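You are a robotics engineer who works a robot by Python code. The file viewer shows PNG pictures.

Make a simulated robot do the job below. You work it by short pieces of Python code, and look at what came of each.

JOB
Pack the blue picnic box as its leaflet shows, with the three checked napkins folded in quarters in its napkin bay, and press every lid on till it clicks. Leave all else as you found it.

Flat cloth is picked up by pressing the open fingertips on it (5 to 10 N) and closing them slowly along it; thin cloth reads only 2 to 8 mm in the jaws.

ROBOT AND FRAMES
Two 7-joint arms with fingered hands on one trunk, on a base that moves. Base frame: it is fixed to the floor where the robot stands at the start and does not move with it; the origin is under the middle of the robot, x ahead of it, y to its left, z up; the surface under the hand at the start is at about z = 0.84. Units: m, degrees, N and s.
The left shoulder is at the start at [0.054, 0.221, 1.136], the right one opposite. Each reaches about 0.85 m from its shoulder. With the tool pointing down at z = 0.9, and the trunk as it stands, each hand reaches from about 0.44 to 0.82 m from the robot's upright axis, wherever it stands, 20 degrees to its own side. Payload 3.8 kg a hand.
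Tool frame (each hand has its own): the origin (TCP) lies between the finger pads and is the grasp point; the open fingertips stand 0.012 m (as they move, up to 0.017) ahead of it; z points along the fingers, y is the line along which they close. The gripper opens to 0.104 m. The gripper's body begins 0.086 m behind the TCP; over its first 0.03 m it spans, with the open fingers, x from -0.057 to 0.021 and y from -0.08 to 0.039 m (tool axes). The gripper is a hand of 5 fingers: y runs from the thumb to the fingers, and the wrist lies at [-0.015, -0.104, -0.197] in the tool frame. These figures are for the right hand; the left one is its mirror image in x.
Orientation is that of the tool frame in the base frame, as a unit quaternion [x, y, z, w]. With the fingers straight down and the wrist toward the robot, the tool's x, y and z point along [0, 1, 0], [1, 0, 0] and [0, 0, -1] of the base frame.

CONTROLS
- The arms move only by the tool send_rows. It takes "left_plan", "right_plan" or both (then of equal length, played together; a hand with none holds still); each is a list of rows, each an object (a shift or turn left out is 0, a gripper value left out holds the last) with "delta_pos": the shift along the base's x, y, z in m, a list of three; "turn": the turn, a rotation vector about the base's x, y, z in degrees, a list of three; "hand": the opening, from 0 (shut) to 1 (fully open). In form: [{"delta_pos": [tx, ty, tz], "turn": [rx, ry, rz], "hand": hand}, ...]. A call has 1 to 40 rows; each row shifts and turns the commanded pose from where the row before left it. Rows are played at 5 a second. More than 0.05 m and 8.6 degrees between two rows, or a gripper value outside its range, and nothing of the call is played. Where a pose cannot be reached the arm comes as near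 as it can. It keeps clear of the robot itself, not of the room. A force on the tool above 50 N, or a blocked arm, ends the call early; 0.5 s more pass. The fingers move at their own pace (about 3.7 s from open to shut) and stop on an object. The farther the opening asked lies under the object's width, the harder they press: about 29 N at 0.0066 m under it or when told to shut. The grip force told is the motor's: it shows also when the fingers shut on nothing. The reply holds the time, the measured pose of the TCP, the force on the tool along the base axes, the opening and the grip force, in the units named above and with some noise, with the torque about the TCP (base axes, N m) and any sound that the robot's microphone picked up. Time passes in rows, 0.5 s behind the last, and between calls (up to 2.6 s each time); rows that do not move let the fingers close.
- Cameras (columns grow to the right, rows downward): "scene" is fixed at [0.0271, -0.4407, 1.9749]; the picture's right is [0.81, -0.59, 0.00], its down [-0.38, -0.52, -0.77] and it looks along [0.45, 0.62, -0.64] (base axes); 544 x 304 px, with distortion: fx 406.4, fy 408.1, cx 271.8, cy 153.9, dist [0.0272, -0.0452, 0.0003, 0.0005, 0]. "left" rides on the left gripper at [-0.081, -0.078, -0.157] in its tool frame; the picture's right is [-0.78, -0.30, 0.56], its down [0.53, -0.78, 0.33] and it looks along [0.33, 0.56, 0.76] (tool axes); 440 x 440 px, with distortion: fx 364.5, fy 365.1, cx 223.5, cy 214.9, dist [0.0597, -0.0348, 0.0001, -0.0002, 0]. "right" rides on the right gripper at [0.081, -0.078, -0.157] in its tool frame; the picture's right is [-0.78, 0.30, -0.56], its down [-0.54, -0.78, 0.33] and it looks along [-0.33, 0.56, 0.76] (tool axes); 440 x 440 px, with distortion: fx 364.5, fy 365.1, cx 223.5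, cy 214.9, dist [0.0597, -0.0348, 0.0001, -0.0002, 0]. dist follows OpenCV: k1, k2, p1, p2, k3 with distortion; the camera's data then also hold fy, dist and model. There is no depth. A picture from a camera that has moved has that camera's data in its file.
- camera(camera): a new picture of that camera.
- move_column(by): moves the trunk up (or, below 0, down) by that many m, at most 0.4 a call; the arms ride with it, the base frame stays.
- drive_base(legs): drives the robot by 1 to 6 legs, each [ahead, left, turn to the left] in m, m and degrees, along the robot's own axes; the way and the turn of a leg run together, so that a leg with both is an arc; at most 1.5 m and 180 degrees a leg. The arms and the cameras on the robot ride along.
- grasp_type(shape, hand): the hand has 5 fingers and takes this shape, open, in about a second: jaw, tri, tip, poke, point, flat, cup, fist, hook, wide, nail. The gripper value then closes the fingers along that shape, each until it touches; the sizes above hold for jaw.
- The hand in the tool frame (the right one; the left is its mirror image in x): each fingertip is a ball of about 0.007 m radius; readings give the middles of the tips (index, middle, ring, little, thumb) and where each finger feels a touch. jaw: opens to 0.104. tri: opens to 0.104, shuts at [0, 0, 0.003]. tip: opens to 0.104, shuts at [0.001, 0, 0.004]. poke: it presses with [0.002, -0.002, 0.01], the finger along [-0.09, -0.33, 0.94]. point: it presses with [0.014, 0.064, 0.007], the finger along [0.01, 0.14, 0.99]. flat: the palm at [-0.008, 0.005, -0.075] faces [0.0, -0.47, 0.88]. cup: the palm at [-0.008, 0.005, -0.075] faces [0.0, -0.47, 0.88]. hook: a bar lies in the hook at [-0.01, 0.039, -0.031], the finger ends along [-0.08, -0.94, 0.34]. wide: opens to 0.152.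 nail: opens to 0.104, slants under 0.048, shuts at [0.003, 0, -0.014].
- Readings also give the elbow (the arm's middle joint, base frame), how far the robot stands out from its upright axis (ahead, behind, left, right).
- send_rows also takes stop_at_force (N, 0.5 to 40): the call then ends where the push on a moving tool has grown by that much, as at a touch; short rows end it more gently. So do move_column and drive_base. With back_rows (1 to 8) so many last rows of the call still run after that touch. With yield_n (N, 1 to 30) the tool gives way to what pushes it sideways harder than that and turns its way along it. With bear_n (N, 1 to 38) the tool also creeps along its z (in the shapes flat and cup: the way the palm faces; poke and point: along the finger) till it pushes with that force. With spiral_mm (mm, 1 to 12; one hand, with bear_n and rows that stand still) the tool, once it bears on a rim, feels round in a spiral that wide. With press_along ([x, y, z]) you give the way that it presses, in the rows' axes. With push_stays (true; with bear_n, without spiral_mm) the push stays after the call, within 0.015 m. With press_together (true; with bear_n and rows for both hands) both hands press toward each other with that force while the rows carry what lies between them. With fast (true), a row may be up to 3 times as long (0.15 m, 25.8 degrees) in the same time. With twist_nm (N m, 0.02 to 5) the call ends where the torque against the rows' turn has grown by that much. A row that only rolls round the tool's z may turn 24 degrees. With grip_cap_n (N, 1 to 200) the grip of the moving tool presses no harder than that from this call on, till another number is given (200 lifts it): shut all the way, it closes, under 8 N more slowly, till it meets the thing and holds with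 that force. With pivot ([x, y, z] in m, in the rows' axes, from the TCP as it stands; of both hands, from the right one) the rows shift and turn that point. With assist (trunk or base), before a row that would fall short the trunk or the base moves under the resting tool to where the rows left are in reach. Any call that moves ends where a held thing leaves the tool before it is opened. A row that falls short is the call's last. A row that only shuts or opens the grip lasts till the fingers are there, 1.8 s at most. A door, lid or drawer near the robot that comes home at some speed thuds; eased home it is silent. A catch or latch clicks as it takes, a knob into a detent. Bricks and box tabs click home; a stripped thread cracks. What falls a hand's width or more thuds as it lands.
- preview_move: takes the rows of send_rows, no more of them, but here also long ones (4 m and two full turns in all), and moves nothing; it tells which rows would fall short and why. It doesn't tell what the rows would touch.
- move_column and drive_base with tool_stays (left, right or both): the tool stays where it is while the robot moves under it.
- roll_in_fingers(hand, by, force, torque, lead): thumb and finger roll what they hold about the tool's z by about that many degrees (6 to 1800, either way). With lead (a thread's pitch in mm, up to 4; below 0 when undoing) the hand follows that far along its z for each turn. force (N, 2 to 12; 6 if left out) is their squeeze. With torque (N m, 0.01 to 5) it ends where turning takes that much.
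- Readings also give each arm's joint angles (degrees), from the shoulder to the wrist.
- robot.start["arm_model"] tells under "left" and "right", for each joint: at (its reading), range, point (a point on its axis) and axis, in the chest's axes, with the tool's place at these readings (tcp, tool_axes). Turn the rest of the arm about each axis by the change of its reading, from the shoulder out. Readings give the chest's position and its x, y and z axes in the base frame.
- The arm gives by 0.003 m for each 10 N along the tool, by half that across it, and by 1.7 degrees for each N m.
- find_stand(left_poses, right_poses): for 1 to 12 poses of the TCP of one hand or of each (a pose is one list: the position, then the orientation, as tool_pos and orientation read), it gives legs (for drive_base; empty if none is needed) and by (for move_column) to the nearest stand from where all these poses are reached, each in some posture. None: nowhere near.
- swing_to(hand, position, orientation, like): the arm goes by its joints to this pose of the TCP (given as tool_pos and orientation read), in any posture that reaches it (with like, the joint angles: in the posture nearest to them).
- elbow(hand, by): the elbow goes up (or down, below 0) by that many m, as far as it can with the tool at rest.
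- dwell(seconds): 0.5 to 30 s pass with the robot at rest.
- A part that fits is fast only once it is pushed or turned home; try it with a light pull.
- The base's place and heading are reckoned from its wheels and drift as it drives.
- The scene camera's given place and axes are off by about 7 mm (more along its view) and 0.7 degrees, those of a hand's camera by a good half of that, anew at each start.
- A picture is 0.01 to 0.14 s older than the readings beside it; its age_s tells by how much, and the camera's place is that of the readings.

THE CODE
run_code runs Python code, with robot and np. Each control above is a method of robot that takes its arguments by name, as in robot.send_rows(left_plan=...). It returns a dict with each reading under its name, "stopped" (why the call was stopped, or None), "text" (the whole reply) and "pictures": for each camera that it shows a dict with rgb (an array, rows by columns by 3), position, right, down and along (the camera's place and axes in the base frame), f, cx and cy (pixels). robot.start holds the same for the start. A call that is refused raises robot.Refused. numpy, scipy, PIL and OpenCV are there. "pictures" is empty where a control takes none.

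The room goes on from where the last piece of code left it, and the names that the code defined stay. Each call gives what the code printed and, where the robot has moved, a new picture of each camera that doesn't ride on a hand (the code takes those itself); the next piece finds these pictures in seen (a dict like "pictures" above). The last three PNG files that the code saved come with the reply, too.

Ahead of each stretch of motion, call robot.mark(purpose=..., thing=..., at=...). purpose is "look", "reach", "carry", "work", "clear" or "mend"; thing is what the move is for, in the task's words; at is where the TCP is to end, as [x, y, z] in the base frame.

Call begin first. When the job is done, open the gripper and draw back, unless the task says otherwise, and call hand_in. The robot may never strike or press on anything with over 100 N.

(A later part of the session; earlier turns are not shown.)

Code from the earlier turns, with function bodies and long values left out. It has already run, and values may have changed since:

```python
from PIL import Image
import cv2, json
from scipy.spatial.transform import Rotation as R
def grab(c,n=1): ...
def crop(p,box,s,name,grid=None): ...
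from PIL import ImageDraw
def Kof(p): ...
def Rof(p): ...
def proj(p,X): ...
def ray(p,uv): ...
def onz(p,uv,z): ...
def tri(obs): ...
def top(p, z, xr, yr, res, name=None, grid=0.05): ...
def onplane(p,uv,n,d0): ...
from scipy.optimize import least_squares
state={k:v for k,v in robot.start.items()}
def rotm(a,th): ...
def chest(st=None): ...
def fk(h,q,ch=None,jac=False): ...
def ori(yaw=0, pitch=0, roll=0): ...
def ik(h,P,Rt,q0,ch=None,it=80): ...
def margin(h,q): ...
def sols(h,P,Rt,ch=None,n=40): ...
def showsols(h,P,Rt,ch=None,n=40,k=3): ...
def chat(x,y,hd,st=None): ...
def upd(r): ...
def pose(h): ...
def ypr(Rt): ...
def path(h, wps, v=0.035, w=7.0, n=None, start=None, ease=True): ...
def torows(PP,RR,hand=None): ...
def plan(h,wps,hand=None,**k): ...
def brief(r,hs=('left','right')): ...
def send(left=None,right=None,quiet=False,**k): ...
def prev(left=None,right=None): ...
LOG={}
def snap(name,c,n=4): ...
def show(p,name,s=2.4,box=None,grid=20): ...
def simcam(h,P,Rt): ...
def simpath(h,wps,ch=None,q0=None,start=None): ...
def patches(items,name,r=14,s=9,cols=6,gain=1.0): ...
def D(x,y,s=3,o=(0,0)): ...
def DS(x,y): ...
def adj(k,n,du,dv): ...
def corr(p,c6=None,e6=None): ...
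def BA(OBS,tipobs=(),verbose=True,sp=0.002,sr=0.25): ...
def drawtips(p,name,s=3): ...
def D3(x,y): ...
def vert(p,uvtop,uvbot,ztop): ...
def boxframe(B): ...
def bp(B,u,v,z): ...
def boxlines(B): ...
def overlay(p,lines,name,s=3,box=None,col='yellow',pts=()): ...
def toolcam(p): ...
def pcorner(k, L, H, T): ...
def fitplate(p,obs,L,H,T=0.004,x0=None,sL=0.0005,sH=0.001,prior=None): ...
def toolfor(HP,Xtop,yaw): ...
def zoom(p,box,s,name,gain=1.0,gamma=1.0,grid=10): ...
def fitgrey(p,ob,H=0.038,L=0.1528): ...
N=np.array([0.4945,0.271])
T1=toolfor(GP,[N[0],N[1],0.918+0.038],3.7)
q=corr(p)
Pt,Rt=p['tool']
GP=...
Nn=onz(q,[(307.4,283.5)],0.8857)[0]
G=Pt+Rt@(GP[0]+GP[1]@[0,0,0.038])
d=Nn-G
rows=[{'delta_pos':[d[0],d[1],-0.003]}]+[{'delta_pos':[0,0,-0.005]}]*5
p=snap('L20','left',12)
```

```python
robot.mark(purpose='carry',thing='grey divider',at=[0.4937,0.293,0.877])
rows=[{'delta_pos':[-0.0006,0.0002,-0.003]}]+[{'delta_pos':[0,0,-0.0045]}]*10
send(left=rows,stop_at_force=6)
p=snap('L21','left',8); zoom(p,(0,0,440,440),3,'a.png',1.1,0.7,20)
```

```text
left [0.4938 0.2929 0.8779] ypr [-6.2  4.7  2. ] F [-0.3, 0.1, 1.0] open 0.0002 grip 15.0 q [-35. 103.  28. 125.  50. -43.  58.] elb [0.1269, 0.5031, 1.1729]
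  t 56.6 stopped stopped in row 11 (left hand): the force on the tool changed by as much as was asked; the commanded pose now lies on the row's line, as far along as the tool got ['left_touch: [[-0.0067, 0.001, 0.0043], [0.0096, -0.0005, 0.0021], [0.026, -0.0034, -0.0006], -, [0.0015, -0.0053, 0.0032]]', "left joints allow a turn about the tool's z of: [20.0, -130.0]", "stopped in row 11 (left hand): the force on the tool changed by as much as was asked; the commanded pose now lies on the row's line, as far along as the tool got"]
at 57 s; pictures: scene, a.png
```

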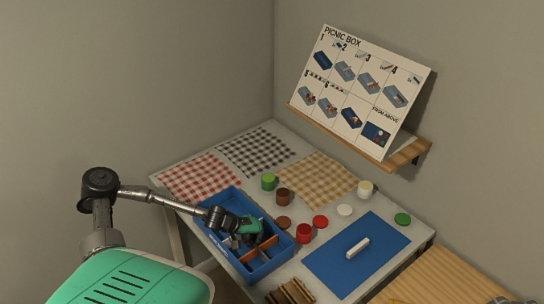

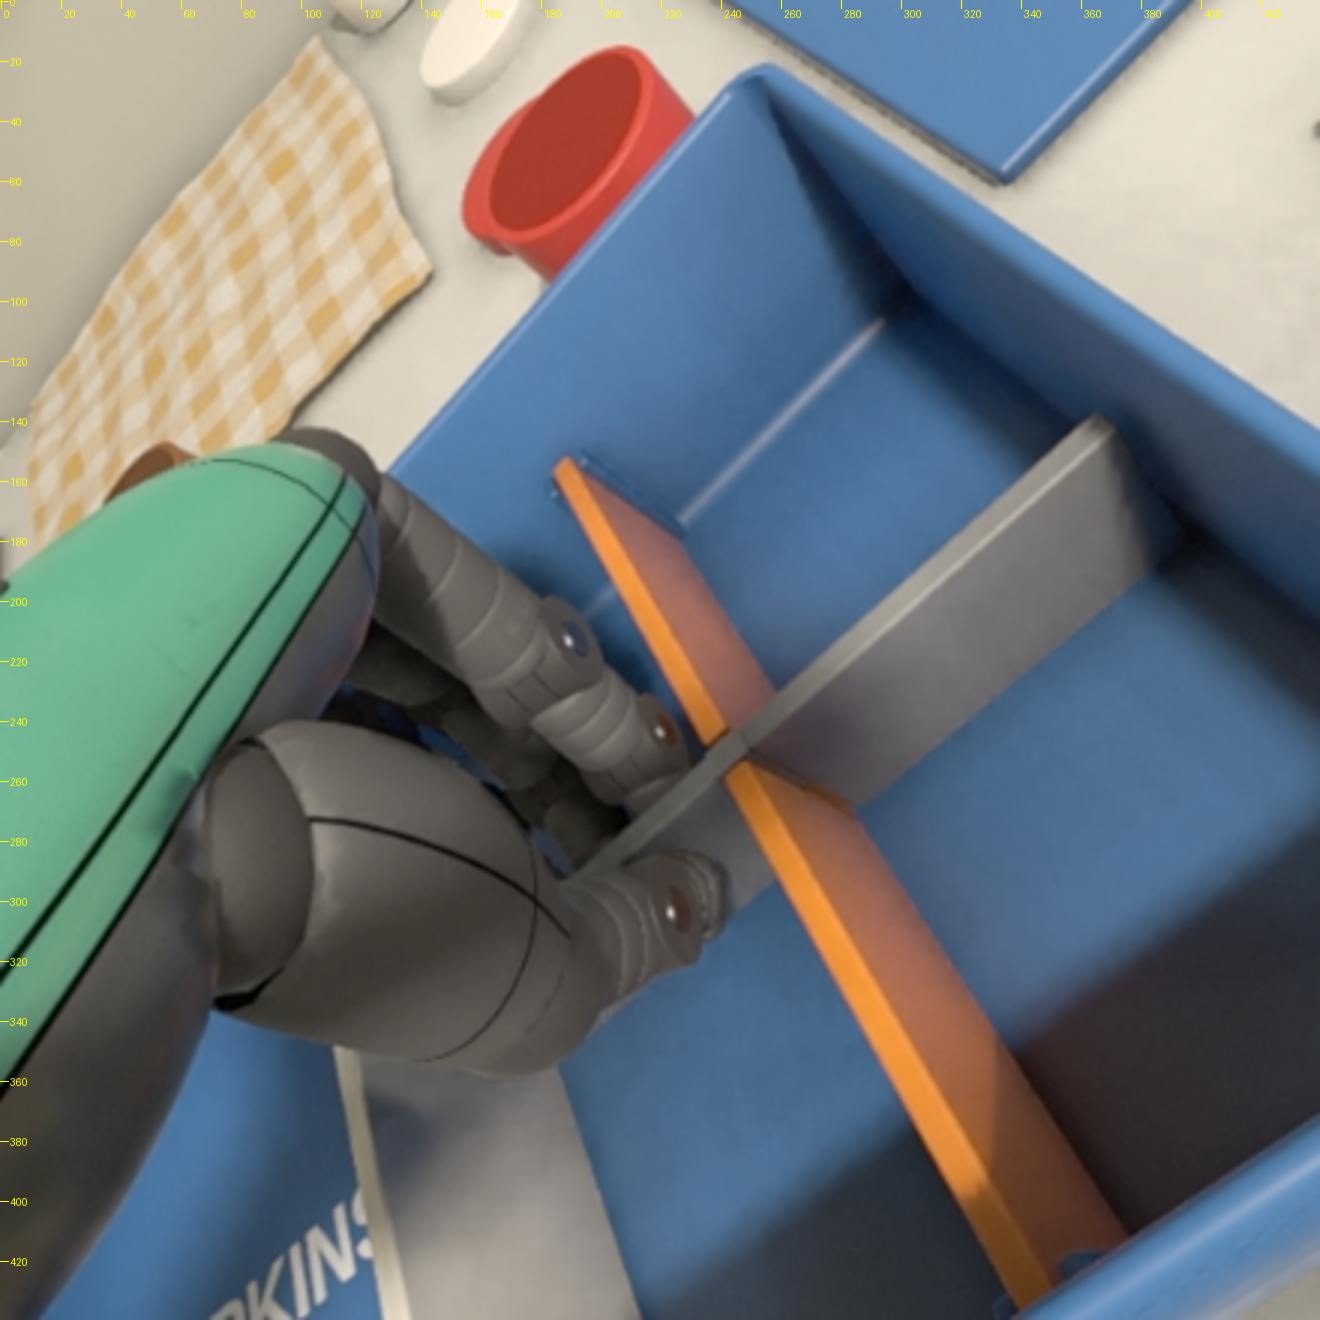

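```python
tc=toolcam(LOG['L3'])
for nm,hubs in (('0.104',[(528,522),(596,547),(744,1147)]),('0.042',[(540,538),(625,620),(708,1035)]),('0.028',[(550,558),(636,646),(700,992)]),('0',[(567,615),(657,710),(675,895)])):
    print(nm,'PIP',onplane(tc,[D(*hubs[0])],[1,0,0],-0.0145)[0],'DIP',onplane(tc,[D(*hubs[1])],[1,0,0],-0.0135)[0],'thumb',onplane(tc,[D(*hubs[2])],[1,0,0],-0.009)[0])
from scipy.ndimage import map_coordinates
def circ(c,r,z,a): return np.c_[c[0]+r*np.cos(a),c[1]+r*np.sin(a),np.full(len(a),z)]
def edgepts(q,X,Xo,w=3.0,minG=4):
    # for model points X (outward helpers Xo) find the strongest colour edge along the picture normal
    uv=proj(q,X); t=np.gradient(uv,axis=0); n=np.c_[t[:,1],-t[:,0]]; n/=np.linalg.norm(n,axis=1,keepdims=True)
    s=np.arange(-w,w+.01,0.25); img=q['rgb'].astype(float)
    S=uv[:,None,:]+s[None,:,None]*n[:,None,:]
    pr=np.stack([map_coordinates(img[...,k],[S[...,1],S[...,0]],order=3,mode='nearest') for k in range(3)],-1)
    g=np.linalg.norm(np.gradient(pr,0.25,axis=1),axis=2); i=g.argmax(1)
    ok=(g.max(1)>minG)&(i>0)&(i<len(s)-1)&(uv.min(1)>2)&(uv.max(1)<q['rgb'].shape[1]-3)
    return S[np.arange(len(uv)),i][ok]
def fitcirc(views,c,r,z,fz=False,fr=False,w=2.5,it=3,name=None,quiet=False):
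    # views: list of (camera, a0, a1) ; angles in degrees about base z
    x=np.array([c[0],c[1],r,z],float)
    for k in range(it):
        Es=[(q,edgepts(q,circ(x[:2],x[2],x[3],np.radians(np.linspace(a0,a1,60))),None,w if k else w+1)) for q,a0,a1 in views]
        def f(y):
            o=[(np.linalg.norm(onz(q,e,y[3])[:,:2]-y[:2],axis=1)-y[2])/0.0004 for q,e in Es if len(e)]
            o.append([(y[3]-z)/(1e-5 if fz else 0.01),(y[2]-r)/(1e-6 if fr else 0.01)]); return np.concatenate(o)
        s=least_squares(f,x,loss='cauchy',x_scale=0.002); x=s.x
    if not quiet: print('circle',x,'med',np.median(np.abs(s.fun)).round(2),len(s.fun))
    if name:
        ims=[]
        for q,e in Es:
            uv=proj(q,circ(x[:2],x[2],x[3],np.linspace(0,2*np.pi,60))); m=uv.mean(0); h=np.ptp(uv,axis=0).max()*0.75; sc=250/h
            im=Image.fromarray(cv2.warpAffine(q['rgb'],np.array([[sc,0,250-sc*m[0]],[0,sc,250-sc*m[1]]]),(500,500),flags=cv2.INTER_CUBIC)); d=ImageDraw.Draw(im)
            d.line([tuple(a) for a in (uv-m)*sc+250],fill='cyan')
            for a in (e-m)*sc+250: d.ellipse([a[0]-1.5,a[1]-1.5,a[0]+1.5,a[1]+1.5],fill='yellow')
            ims.append(np.array(im))
        Image.fromarray(np.hstack(ims)).save(name)
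    return x
cc=lambda n:corr(LOG[n])
xr=fitcirc([(cc('L2'),0,360),(cc('L19'),0,360),(cc('L21'),0,360)],[0.663,0.2354],0.0245,0.8926,name='a.png',w=2)
xr2=fitcirc([(cc('L2'),-80,80),(cc('L19'),-80,80),(cc('L14'),-100,30)],xr[:2],0.0275,xr[3],name='b.png',w=2,fz=True)
xl=fitcirc([(cc('L3'),0,360),(cc('L11'),0,360),(cc('R0'),0,360)],[1.0136,0.0934],0.029,0.851,name='c.png',w=2)
```

```text
0.104 PIP [-0.0145  0.0464 -0.0342] DIP [-0.0135  0.0539 -0.0108] thumb [-0.009  -0.0543 -0.0197]
0.042 PIP [-0.0145  0.0439 -0.0319] DIP [-0.0135  0.0363 -0.0097] thumb [-0.009  -0.0396 -0.0197]
0.028 PIP [-0.0145  0.0398 -0.0308] DIP [-0.0135  0.0305 -0.009 ] thumb [-0.009  -0.0333 -0.0181]
0 PIP [-0.0145  0.027  -0.0312] DIP [-0.0135  0.0161 -0.0097] thumb [-0.009  -0.0178 -0.0162]
circle [0.6606 0.2356 0.0251 0.8955] med 0.92 161
circle [0.6595 0.2344 0.0265 0.8955] med 0.94 155
circle [1.0075 0.0924 0.0292 0.853 ] med 1.31 164
at 57 s; pictures: a.png, b.png, c.png
```

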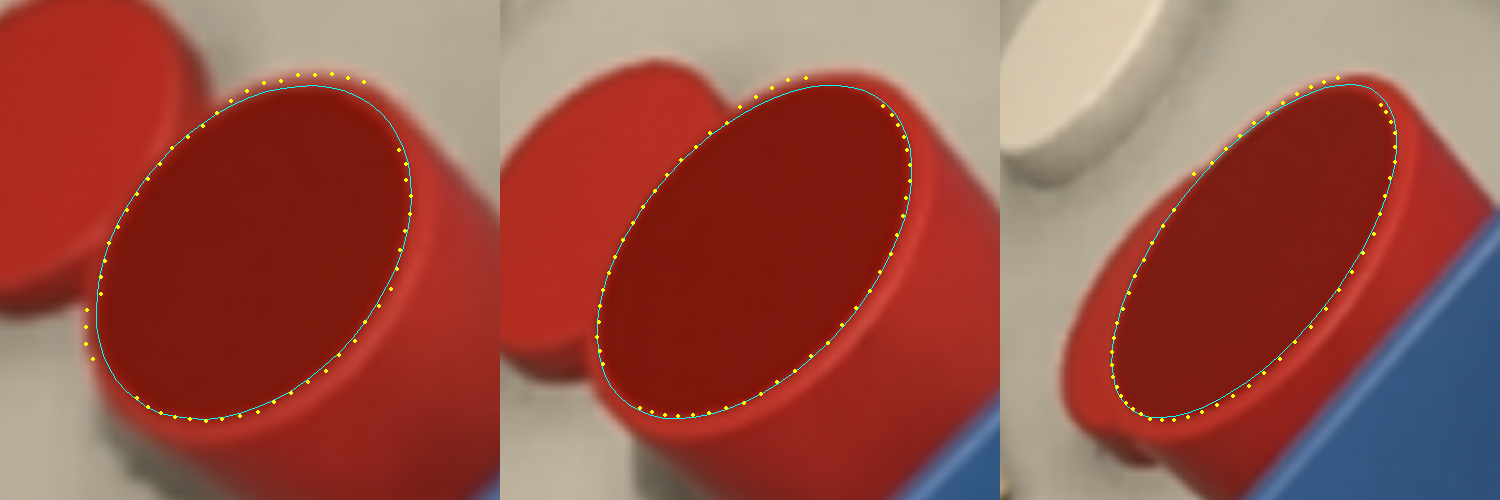

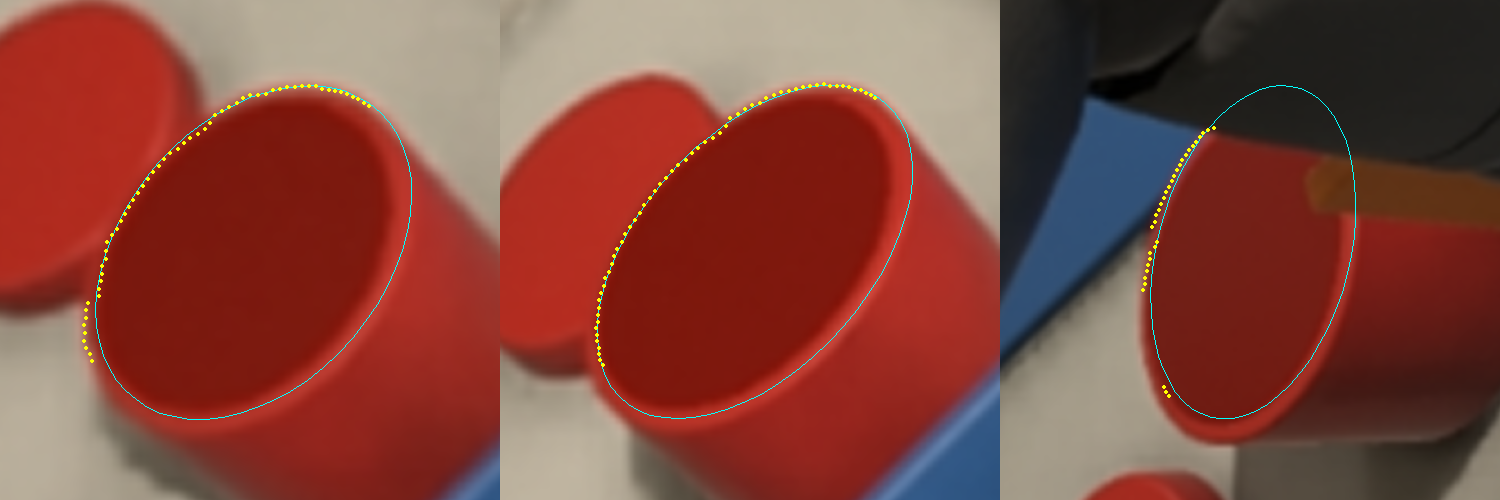

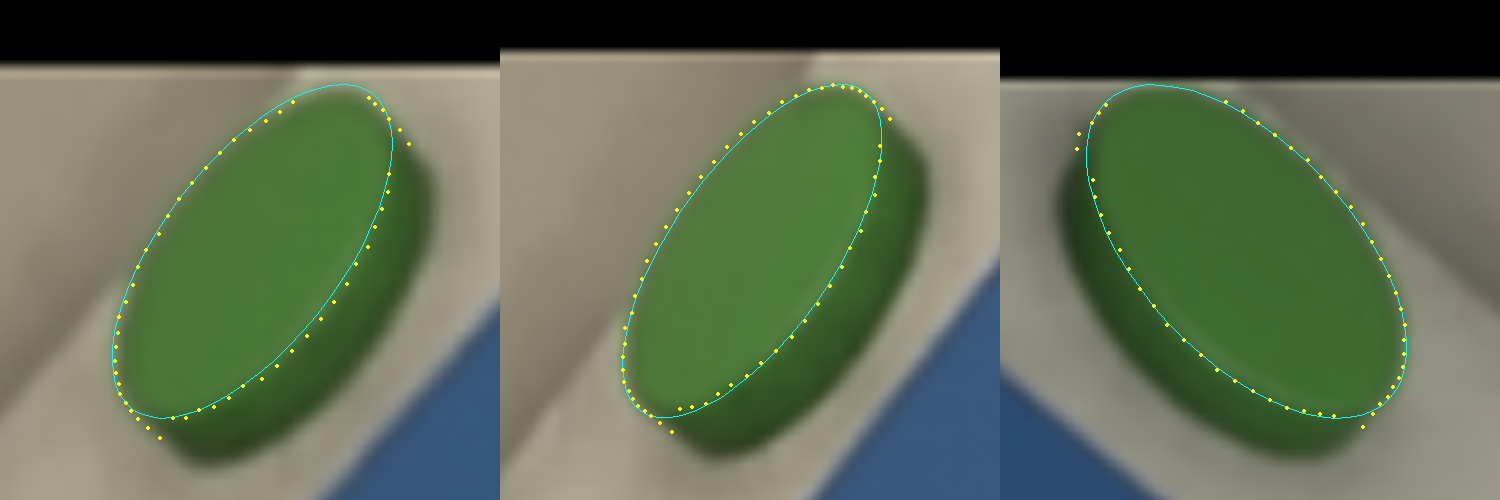

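```python
robot.mark(purpose='clear',thing='grey divider',at=[0.51,0.29,0.95])
send(left=[{'hand':0.2},{},{'delta_pos':[0,0,0.012]},{'delta_pos':[0,0,0.03]},{'delta_pos':[0.016,-0.003,0.03]}],quiet=True); print(pose('left')[0])
robot.mark(purpose='reach',thing='red pot',at=[0.66,0.235,0.95])
r=upd(robot.grasp_type(shape='tri',hand='left')); brief(r,['left']); print(state['left_fingertips'])
p=snap('L22','left',8); zoom(p,(0,0,440,440),3,'a.png',1.1,0.8,20)
```

```text
[0.5092 0.2894 0.9497]
left [0.5091 0.2897 0.9493] ypr [-6.2  4.7  1.8] F [-0.1, 0.2, 0.0] open 0.0942 grip 0.0 q [-26. 105.  31. 123.  66. -49.  49.] elb [0.126, 0.4999, 1.194]
  t 59.8 stopped None []
[[-0.0093, 0.0582, 0.0028], [0.0093, 0.0581, 0.0041], [0.025, -0.0067, -0.0504], [0.0355, -0.0096, -0.0561], [-0.0005, -0.058, 0.0017]]
at 61 s; pictures: scene, a.png
```

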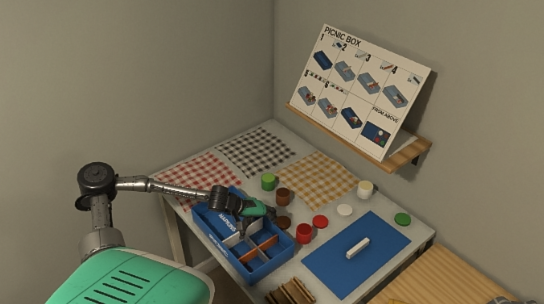

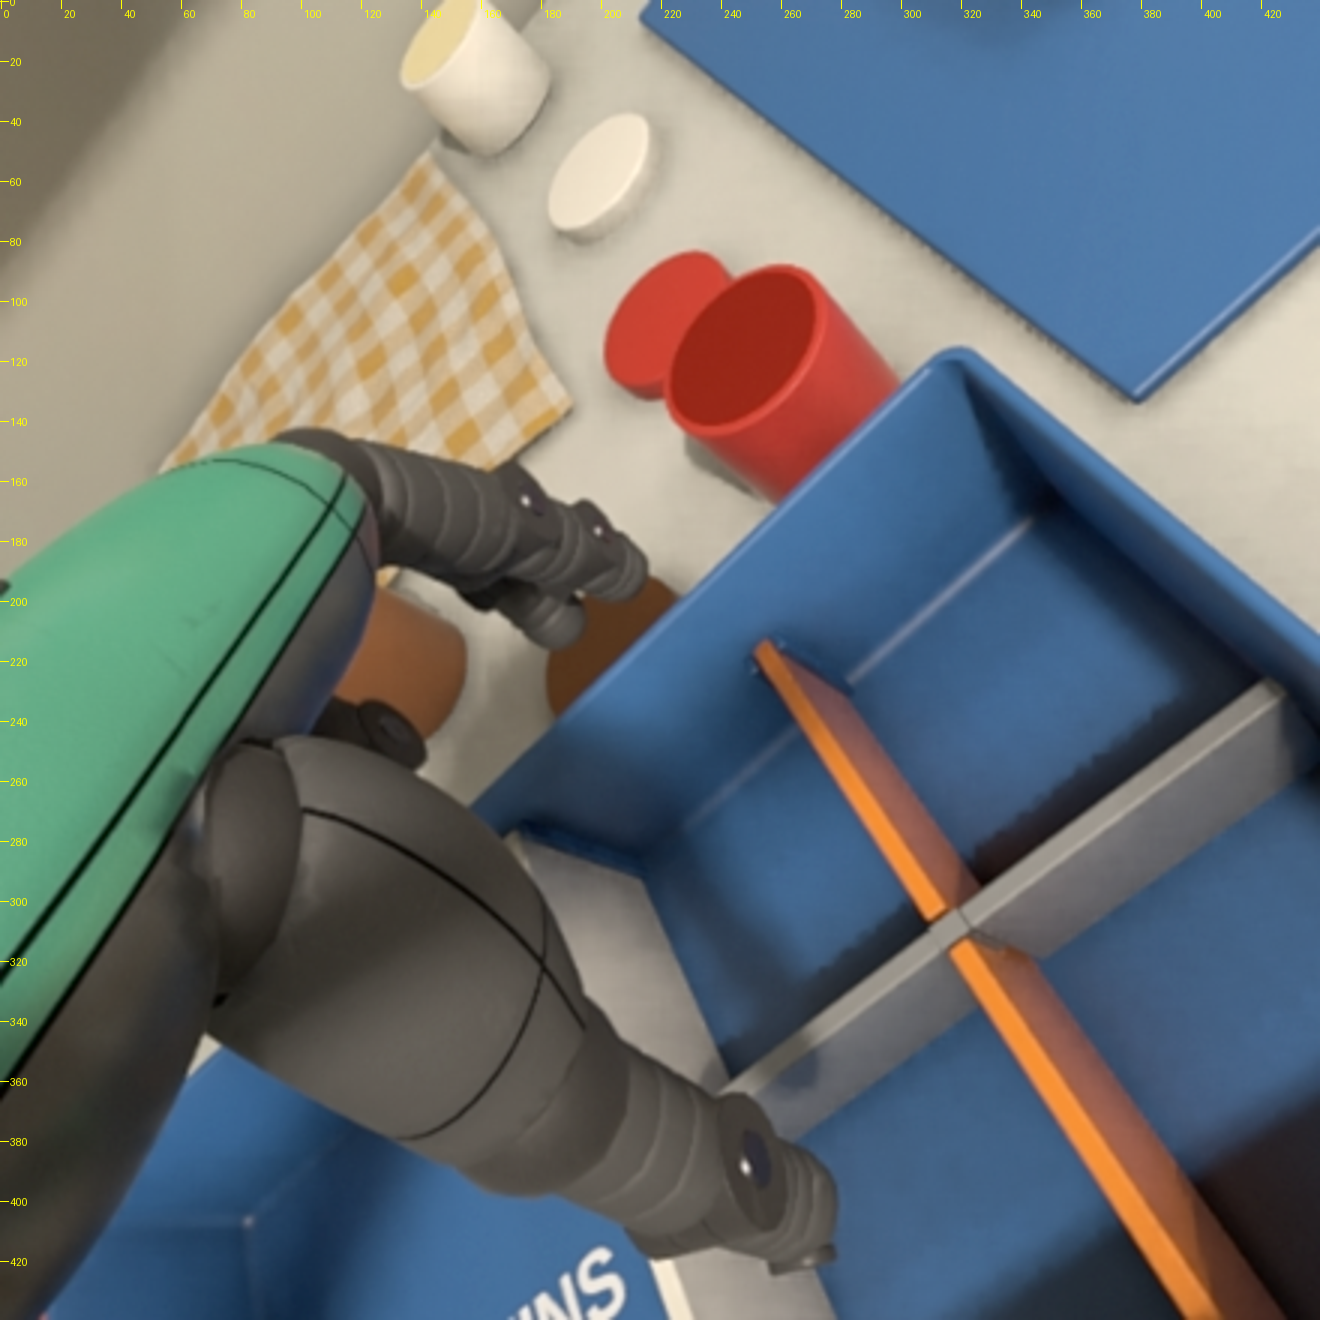

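```python
def fitdisc(q,c,z,r=0.0246,a0=0,a1=360,name=None,w=2.0):
    return fitcirc([(q,a0,a1)],c,r,z,fz=True,fr=True,name=name,w=w,it=4)
print('cross',onz(corr(p),[D(947,925),D(1275,686),D(735,1085)],0.8857))
tp=[0.6612,0.2355,0.925]
robot.mark(purpose='reach',thing='red pot',at=tp)
rows=plan('left',[([0.63,0.246,0.95],ori(-36)),(tp,ori(-41))],hand=0.72)
if prev(left=rows):
    send(left=rows)
    p=snap('L23','left',6); q=corr(p)
    def circlines(c,r,z,col=(0,255,255,200)):
        X=circ(c,r,z,np.linspace(0,2*np.pi,25)); return [(X[i],X[i+1],col) for i in range(24)]
    overlay(q,circlines([0.6612,0.2355],0.0246,0.895)+circlines([0.6612,0.2355],0.0275,0.842),'a.png')
```

```text
cross [[0.4937 0.2699 0.8857]
 [0.4962 0.1948 0.8857]
 [0.4913 0.3284 0.8857]]
every row is in reach
left [0.6619 0.2357 0.9246] ypr [-41.3  -0.2   0.1] F [0.1, 0.0, 0.4] open 0.0738 grip 0.0 q [-65. 138.  59.  68. 128. -44. -31.] elb [0.2819, 0.3988, 1.1871]
  t 62.9 stopped None ["left joints allow a turn about the tool's z of: [20.0, -80.0]"]
at 63 s; pictures: scene, a.png
```

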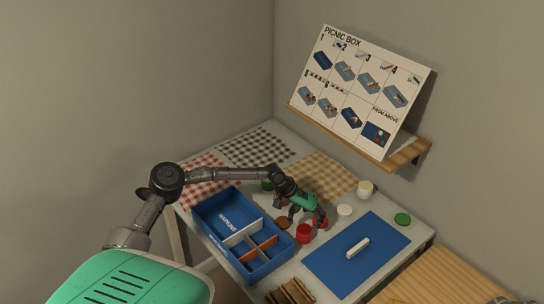

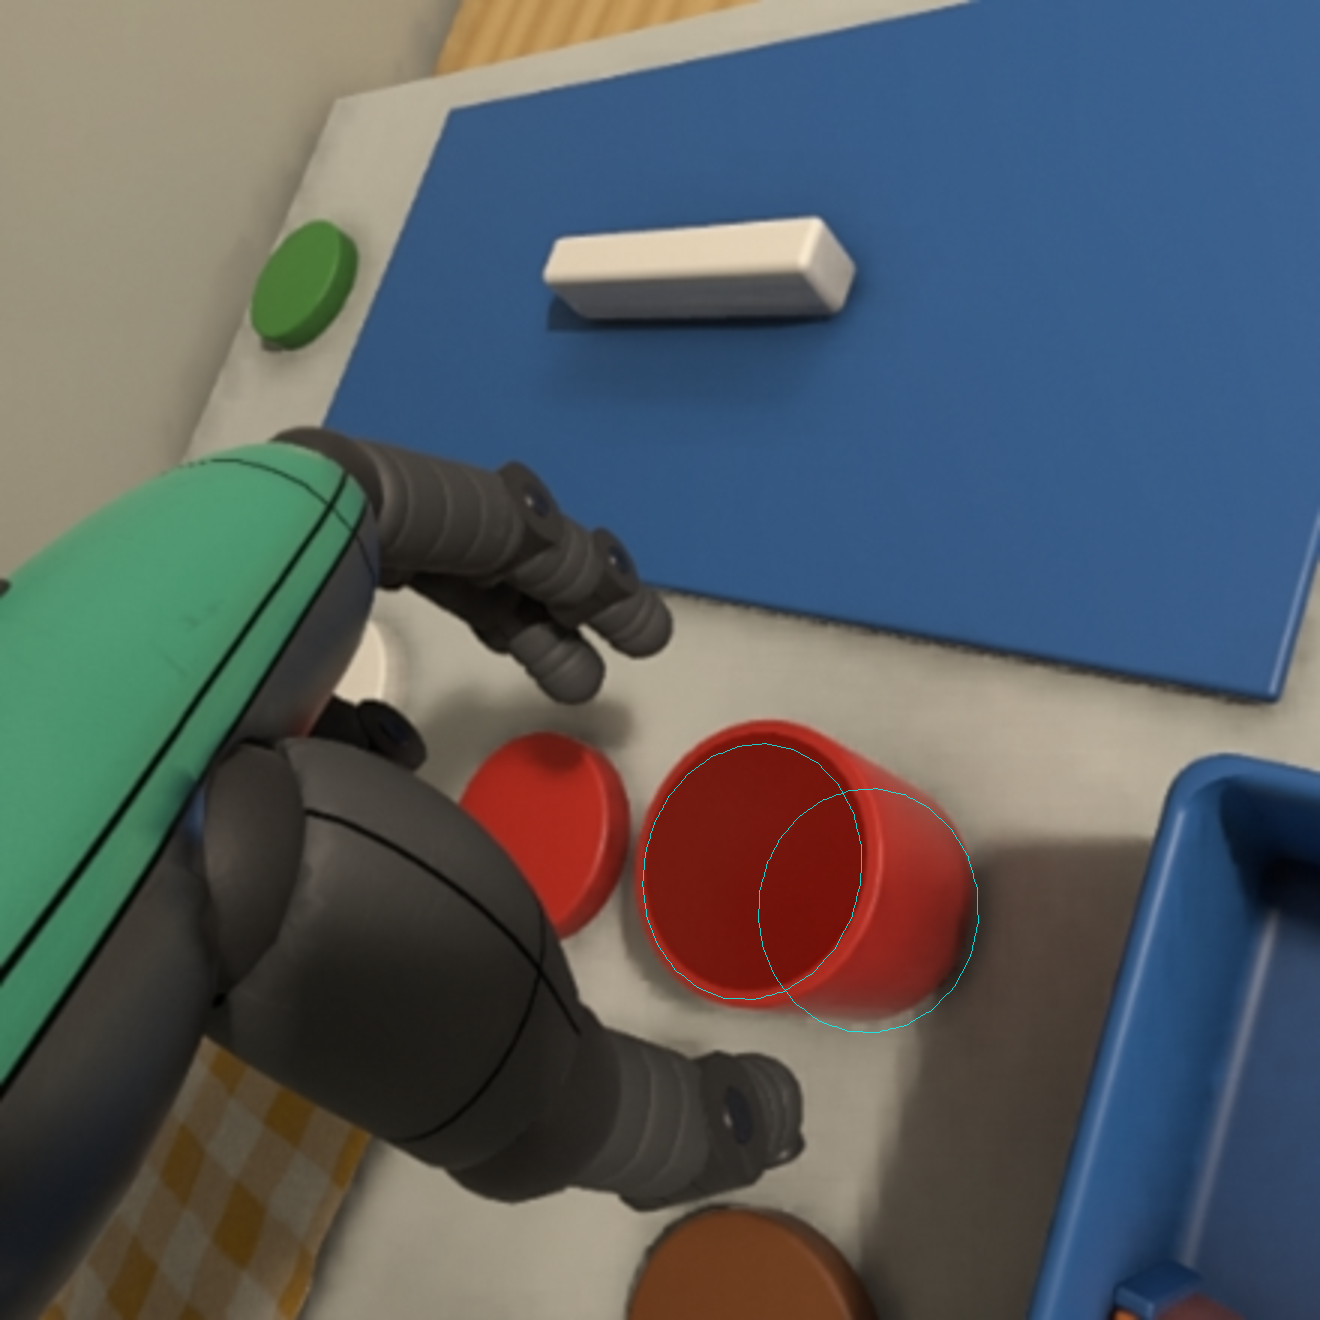

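```python
x=fitdisc(q,[0.6612,0.234],0.895,name='b.png',w=1.5)
tp=[x[0],x[1],0.889]
rows=plan('left',[(tp,ori(-41))],v=0.018)
if prev(left=rows):
    robot.mark(purpose='reach',thing='red pot',at=tp)
    send(left=rows+[{'hand':0.0}],grip_cap_n=10)
    p=snap('L24','left',4); zoom(p,(0,0,440,440),2.5,'a.png',1.1,0.8,20); print(state['left_fingertips'])
```

```text
circle [0.6614 0.2335 0.0246 0.895 ] med 0.82 62
every row is in reach
left [0.661  0.2342 0.8897] ypr [-40.8   0.3   0.1] F [0.0, -0.1, 0.1] open 0.0491 grip 9.7 q [-67. 138.  57.  68. 128. -39. -32.] elb [0.285, 0.3978, 1.1761]
  t 65.6 stopped None ['left_touch: [[-0.0078, 0.0281, 0.0041], [0.0085, 0.0269, 0.0043], -, -, [-0.0008, -0.0277, 0.0035]]', "left joints allow a turn about the tool's z of: [20.0, -20.0]"]
[[-0.0092, 0.0315, 0.0042], [0.0092, 0.031, 0.0049], [0.0238, -0.0067, -0.059], [0.0361, -0.008, -0.0651], [-0.0005, -0.0317, 0.0025]]
at 66 s; pictures: scene, b.png, a.png
```

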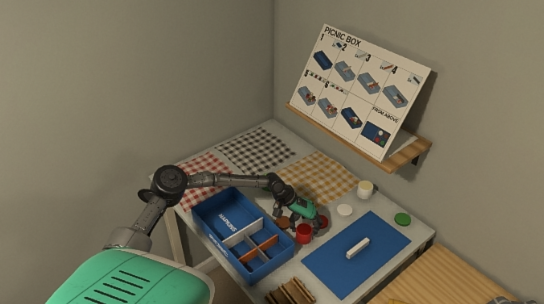

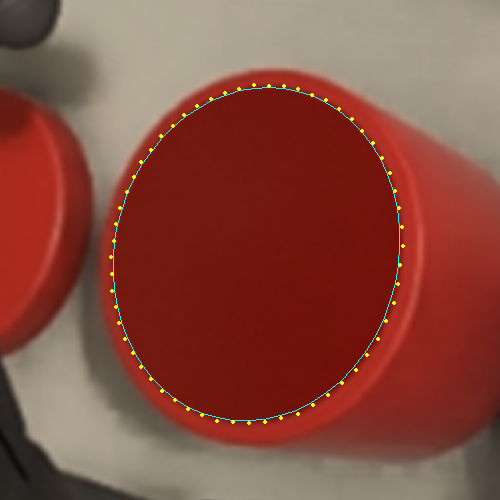

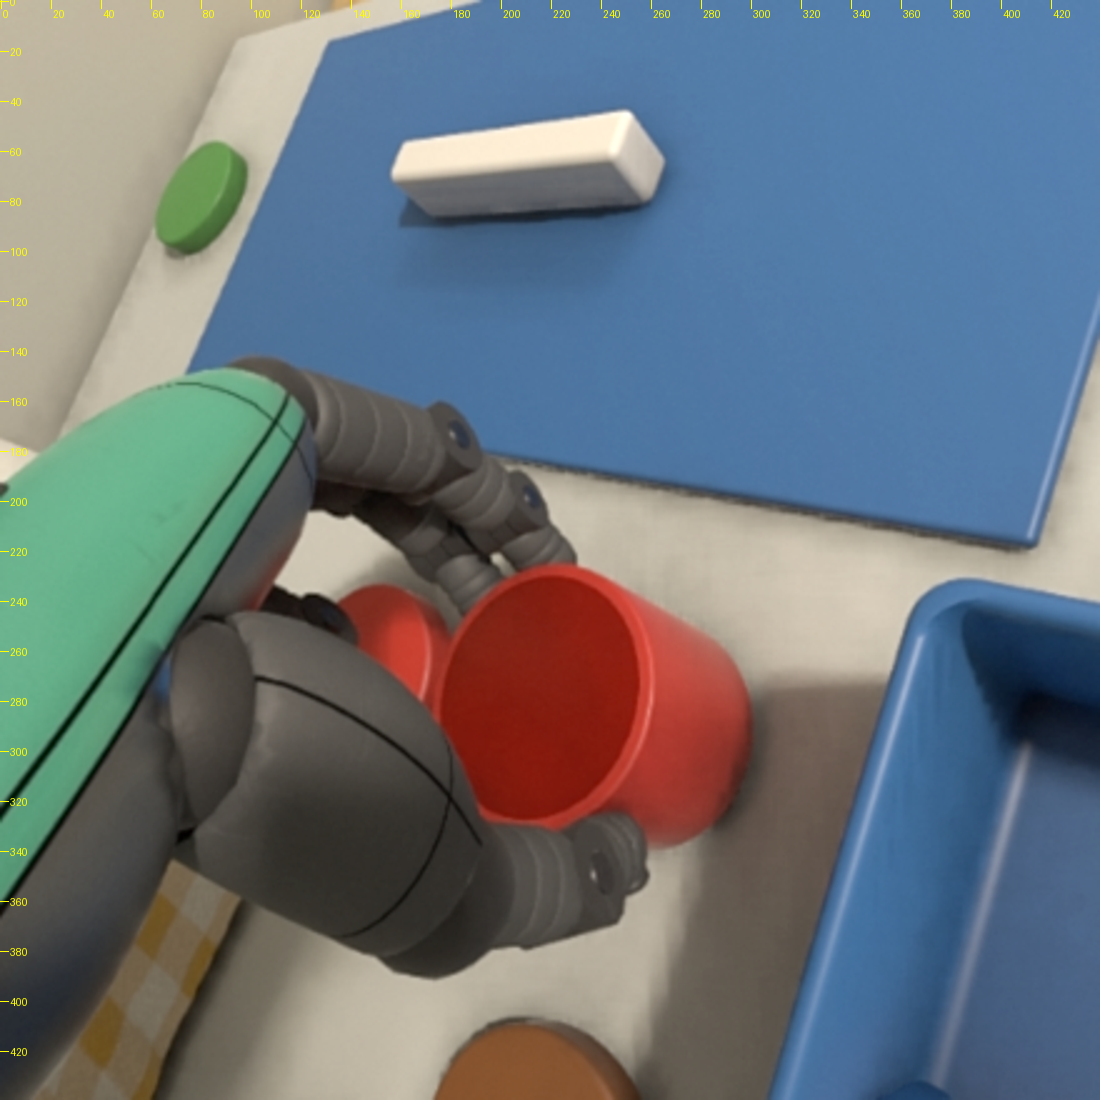

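```python
CR=np.array([0.4937,0.270]); BY=3.5
def cell(u,v):
    a=np.radians(BY); return CR+u*np.array([np.cos(a),np.sin(a)])+v*np.array([-np.sin(a),np.cos(a)])
c=cell(-0.0425,0.038); P,_=pose('left')
robot.mark(purpose='carry',thing='red pot',at=[c[0],c[1],0.895])
rows=plan('left',[([P[0]-0.003,P[1],0.95],ori(-41)),([0.63,0.245,0.985],None),([c[0]+0.03,c[1]-0.008,0.985],None),([c[0],c[1],0.955],None),([c[0],c[1],0.925],None)],v=0.03)
if prev(left=rows):
    send(left=rows)
    p=snap('L25','left',6); overlay(corr(p),circlines(c,0.0275,0.847)+circlines(c,0.0246,0.930),'a.png')
```

```text
every row is in reach
left [0.4489 0.3054 0.9259] ypr [-40.7  -0.3  -0.1] F [0.0, 0.1, -1.2] open 0.0486 grip 9.5 q [-29.  88.  37. 120.  97. -54. -15.] elb [0.0771, 0.5142, 1.125]
  t 69.4 stopped None ['left_touch: [[-0.0074, 0.0277, 0.004], [0.0075, 0.027, 0.0042], -, -, [-0.0004, -0.027, 0.0033]]', "left joints allow a turn about the tool's z of: [170.0, -170.0]"]
at 69 s; pictures: scene, a.png
```

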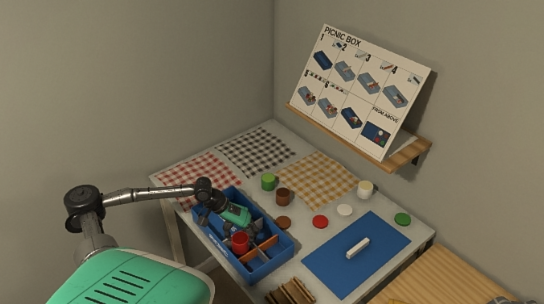

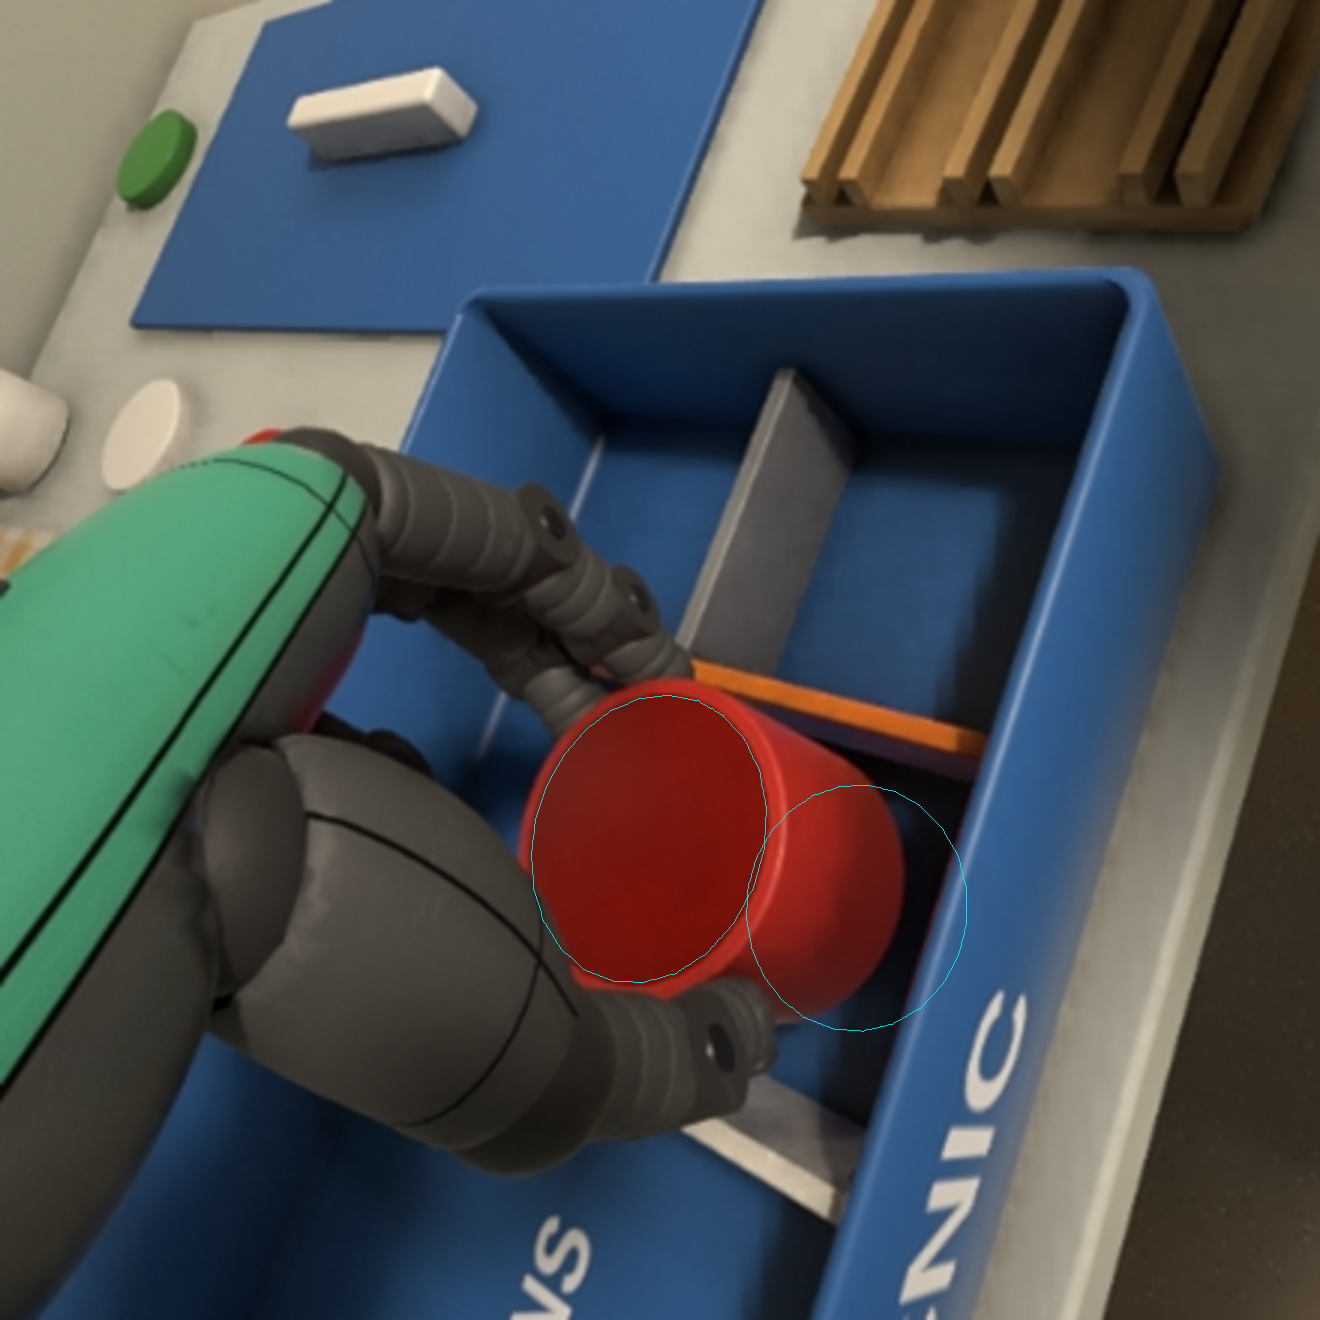

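```python
send(left=[{'delta_pos':[0,0,-0.005]}]*7,stop_at_force=3)
p=snap('L26','left',6); overlay(corr(p),circlines(c,0.0246,0.899),'a.png',2.5)
```

```text
left [0.4495 0.3056 0.894 ] ypr [-40.7  -0.2  -0.1] F [-0.3, 0.5, -0.6] open 0.0486 grip 9.6 q [-31.  89.  33. 119.  96. -49. -16.] elb [0.08, 0.513, 1.126]
  t 71.6 stopped stopped in row 7 (left hand): the force on the tool changed by as much as was asked; the commanded pose now lies on the row's line, as far along as the tool got ['left_touch: [[-0.007, 0.0279, 0.0047], [0.0082, 0.0263, 0.004], -, -, [-0.0014, -0.0274, 0.0039]]', "left joints allow a turn about the tool's z of: [170.0, -170.0]", "stopped in row 7 (left hand): the force on the tool changed by as much as was asked; the commanded pose now lies on the row's line, as far along as the tool got"]
at 72 s; pictures: scene, a.png
```

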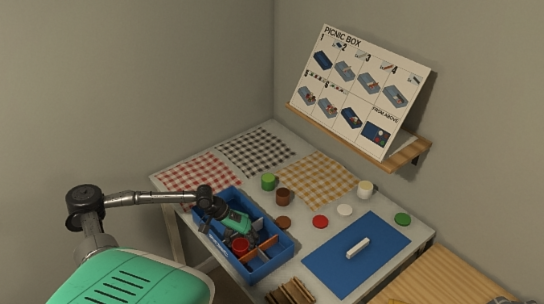

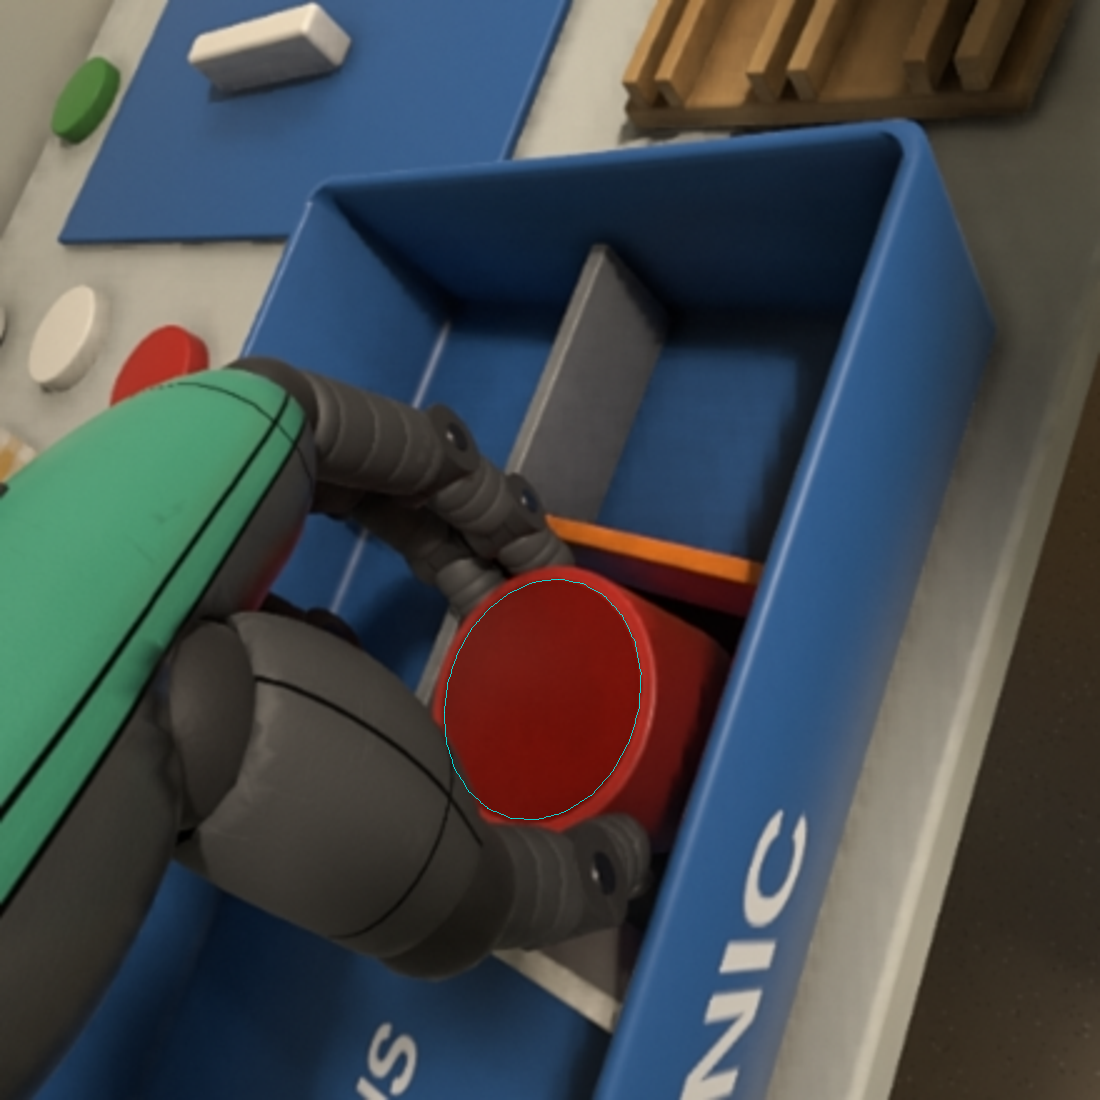

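```python
robot.mark(purpose='clear',thing='red pot',at=[0.45,0.306,0.935])
send(left=[{'hand':0.57},{'delta_pos':[0,0,0.01]},{'delta_pos':[0,0,0.03]}],quiet=True); print(pose('left')[0],state['left_opening'])
tp=[0.7075,0.420,0.925]
robot.mark(purpose='reach',thing='brown pot',at=tp)
rows=plan('left',[([0.48,0.32,0.955],ori(-34)),([0.68,0.41,0.95],ori(8)),(tp,ori(12))],hand=0.72)
if prev(left=rows):
    send(left=rows)
    p=snap('L27','left',6); q=corr(p)
    x=fitdisc(q,tp[:2],0.895,name='b.png',w=2)
    overlay(q,circlines(x[:2],0.0246,0.895)+circlines(x[:2],0.0275,0.842),'a.png',2.5)
```

```text
[0.4483 0.3051 0.9333] 0.0595
every row is in reach
left [0.7083 0.4201 0.9249] ypr [11.6 -0.2  0. ] F [-0.2, -0.1, -0.1] open 0.0755 grip 0.0 q [-61. 140.  42.  53. 112. -39.  20.] elb [0.2819, 0.3959, 1.1961]
  t 76.8 stopped None ["left joints allow a turn about the tool's z of: [20.0, -40.0]"]
circle [0.7089 0.4179 0.0246 0.895 ] med 0.53 35
at 77 s; pictures: scene, b.png, a.png
```

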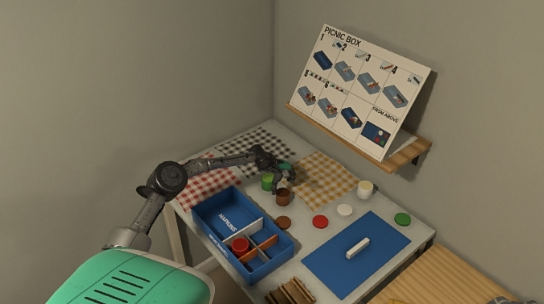

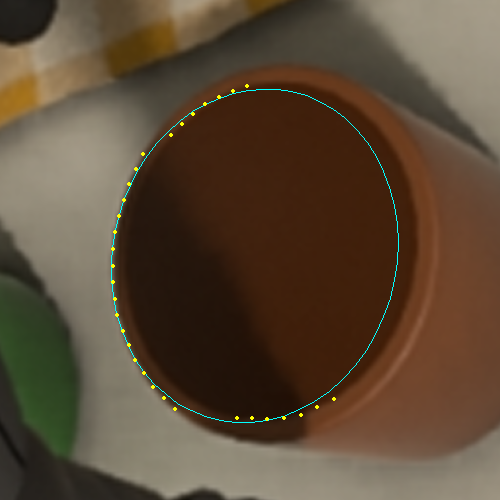

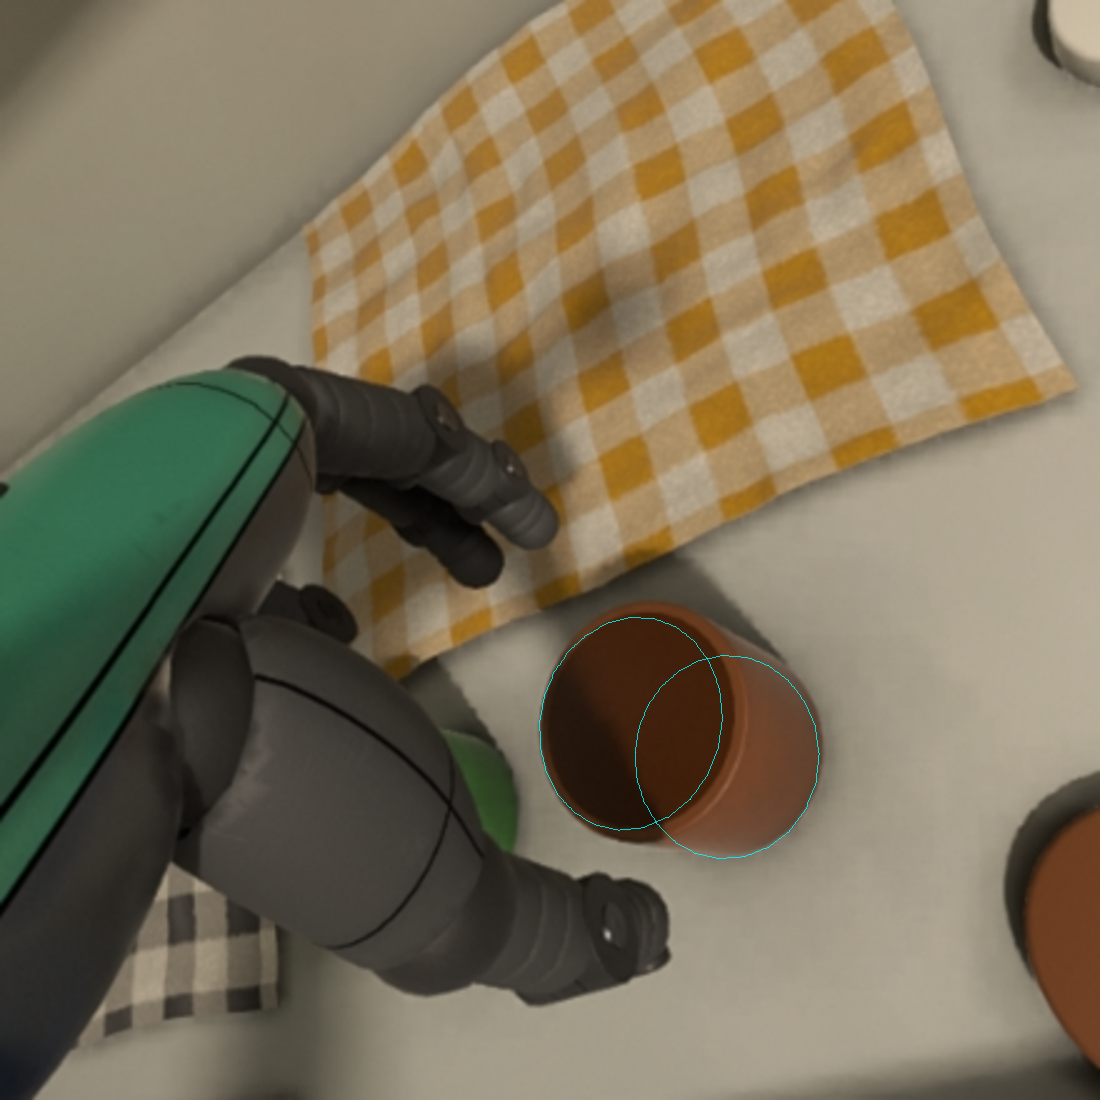

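```python
x=onz(q,[D(640,721,2.5)],0.895)[0]; print(x)
tp=[x[0],x[1],0.8895]
rows=plan('left',[(tp,ori(12))],v=0.018)
if prev(left=rows):
    robot.mark(purpose='reach',thing='brown pot',at=tp)
    send(left=rows+[{'hand':0.0}],grip_cap_n=10)
    p=snap('L28','left',4)
    c=cell(0.042,-0.036); P,_=pose('left')
    robot.mark(purpose='carry',thing='brown pot',at=[c[0],c[1],0.894])
    rows=plan('left',[([P[0]-0.004,P[1]-0.003,0.945],ori(10)),([0.665,0.375,0.985],ori(-3)),([c[0]+0.02,c[1]+0.02,0.985],ori(-34)),([c[0],c[1],0.955],ori(-38)),([c[0],c[1],0.92],None)],v=0.03)
    if 0.044<state['left_opening']<0.054 and prev(left=rows):
        send(left=rows)
        p=snap('L29','left',6); overlay(corr(p),circlines(c,0.0275,0.847)+circlines(c,0.0246,0.925),'a.png',2.5)
```

```text
[0.7074 0.4142 0.895 ]
every row is in reach
left [0.7068 0.4141 0.8892] ypr [12.1 -0.   0. ] F [-0.3, 0.2, 0.2] open 0.0479 grip 9.8 q [-64. 140.  41.  54. 110. -34.  24.] elb [0.2872, 0.3932, 1.1839]
  t 79.9 stopped None ['left_touch: [[-0.0074, 0.0247, 0.0043], [0.0082, 0.025, 0.0045], -, -, [0.0004, -0.0292, 0.003]]', "left joints allow a turn about the tool's z of: [10.0, -30.0]"]
every row is in reach
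left [0.5384 0.2364 0.9205] ypr [-38.2   0.4   0.1] F [-0.2, 0.3, -1.2] open 0.0478 grip 10.0 q [-44. 117.  43. 106. 105. -36.  -5.] elb [0.1891, 0.4709, 1.208]
  t 83.1 stopped None ['left_touch: [[-0.007, 0.0255, 0.0041], [0.0081, 0.0245, 0.0037], -, -, [0.0019, -0.0294, 0.0031]]', "left joints allow a turn about the tool's z of: [100.0, -130.0]"]
at 83 s; pictures: scene, a.png
```

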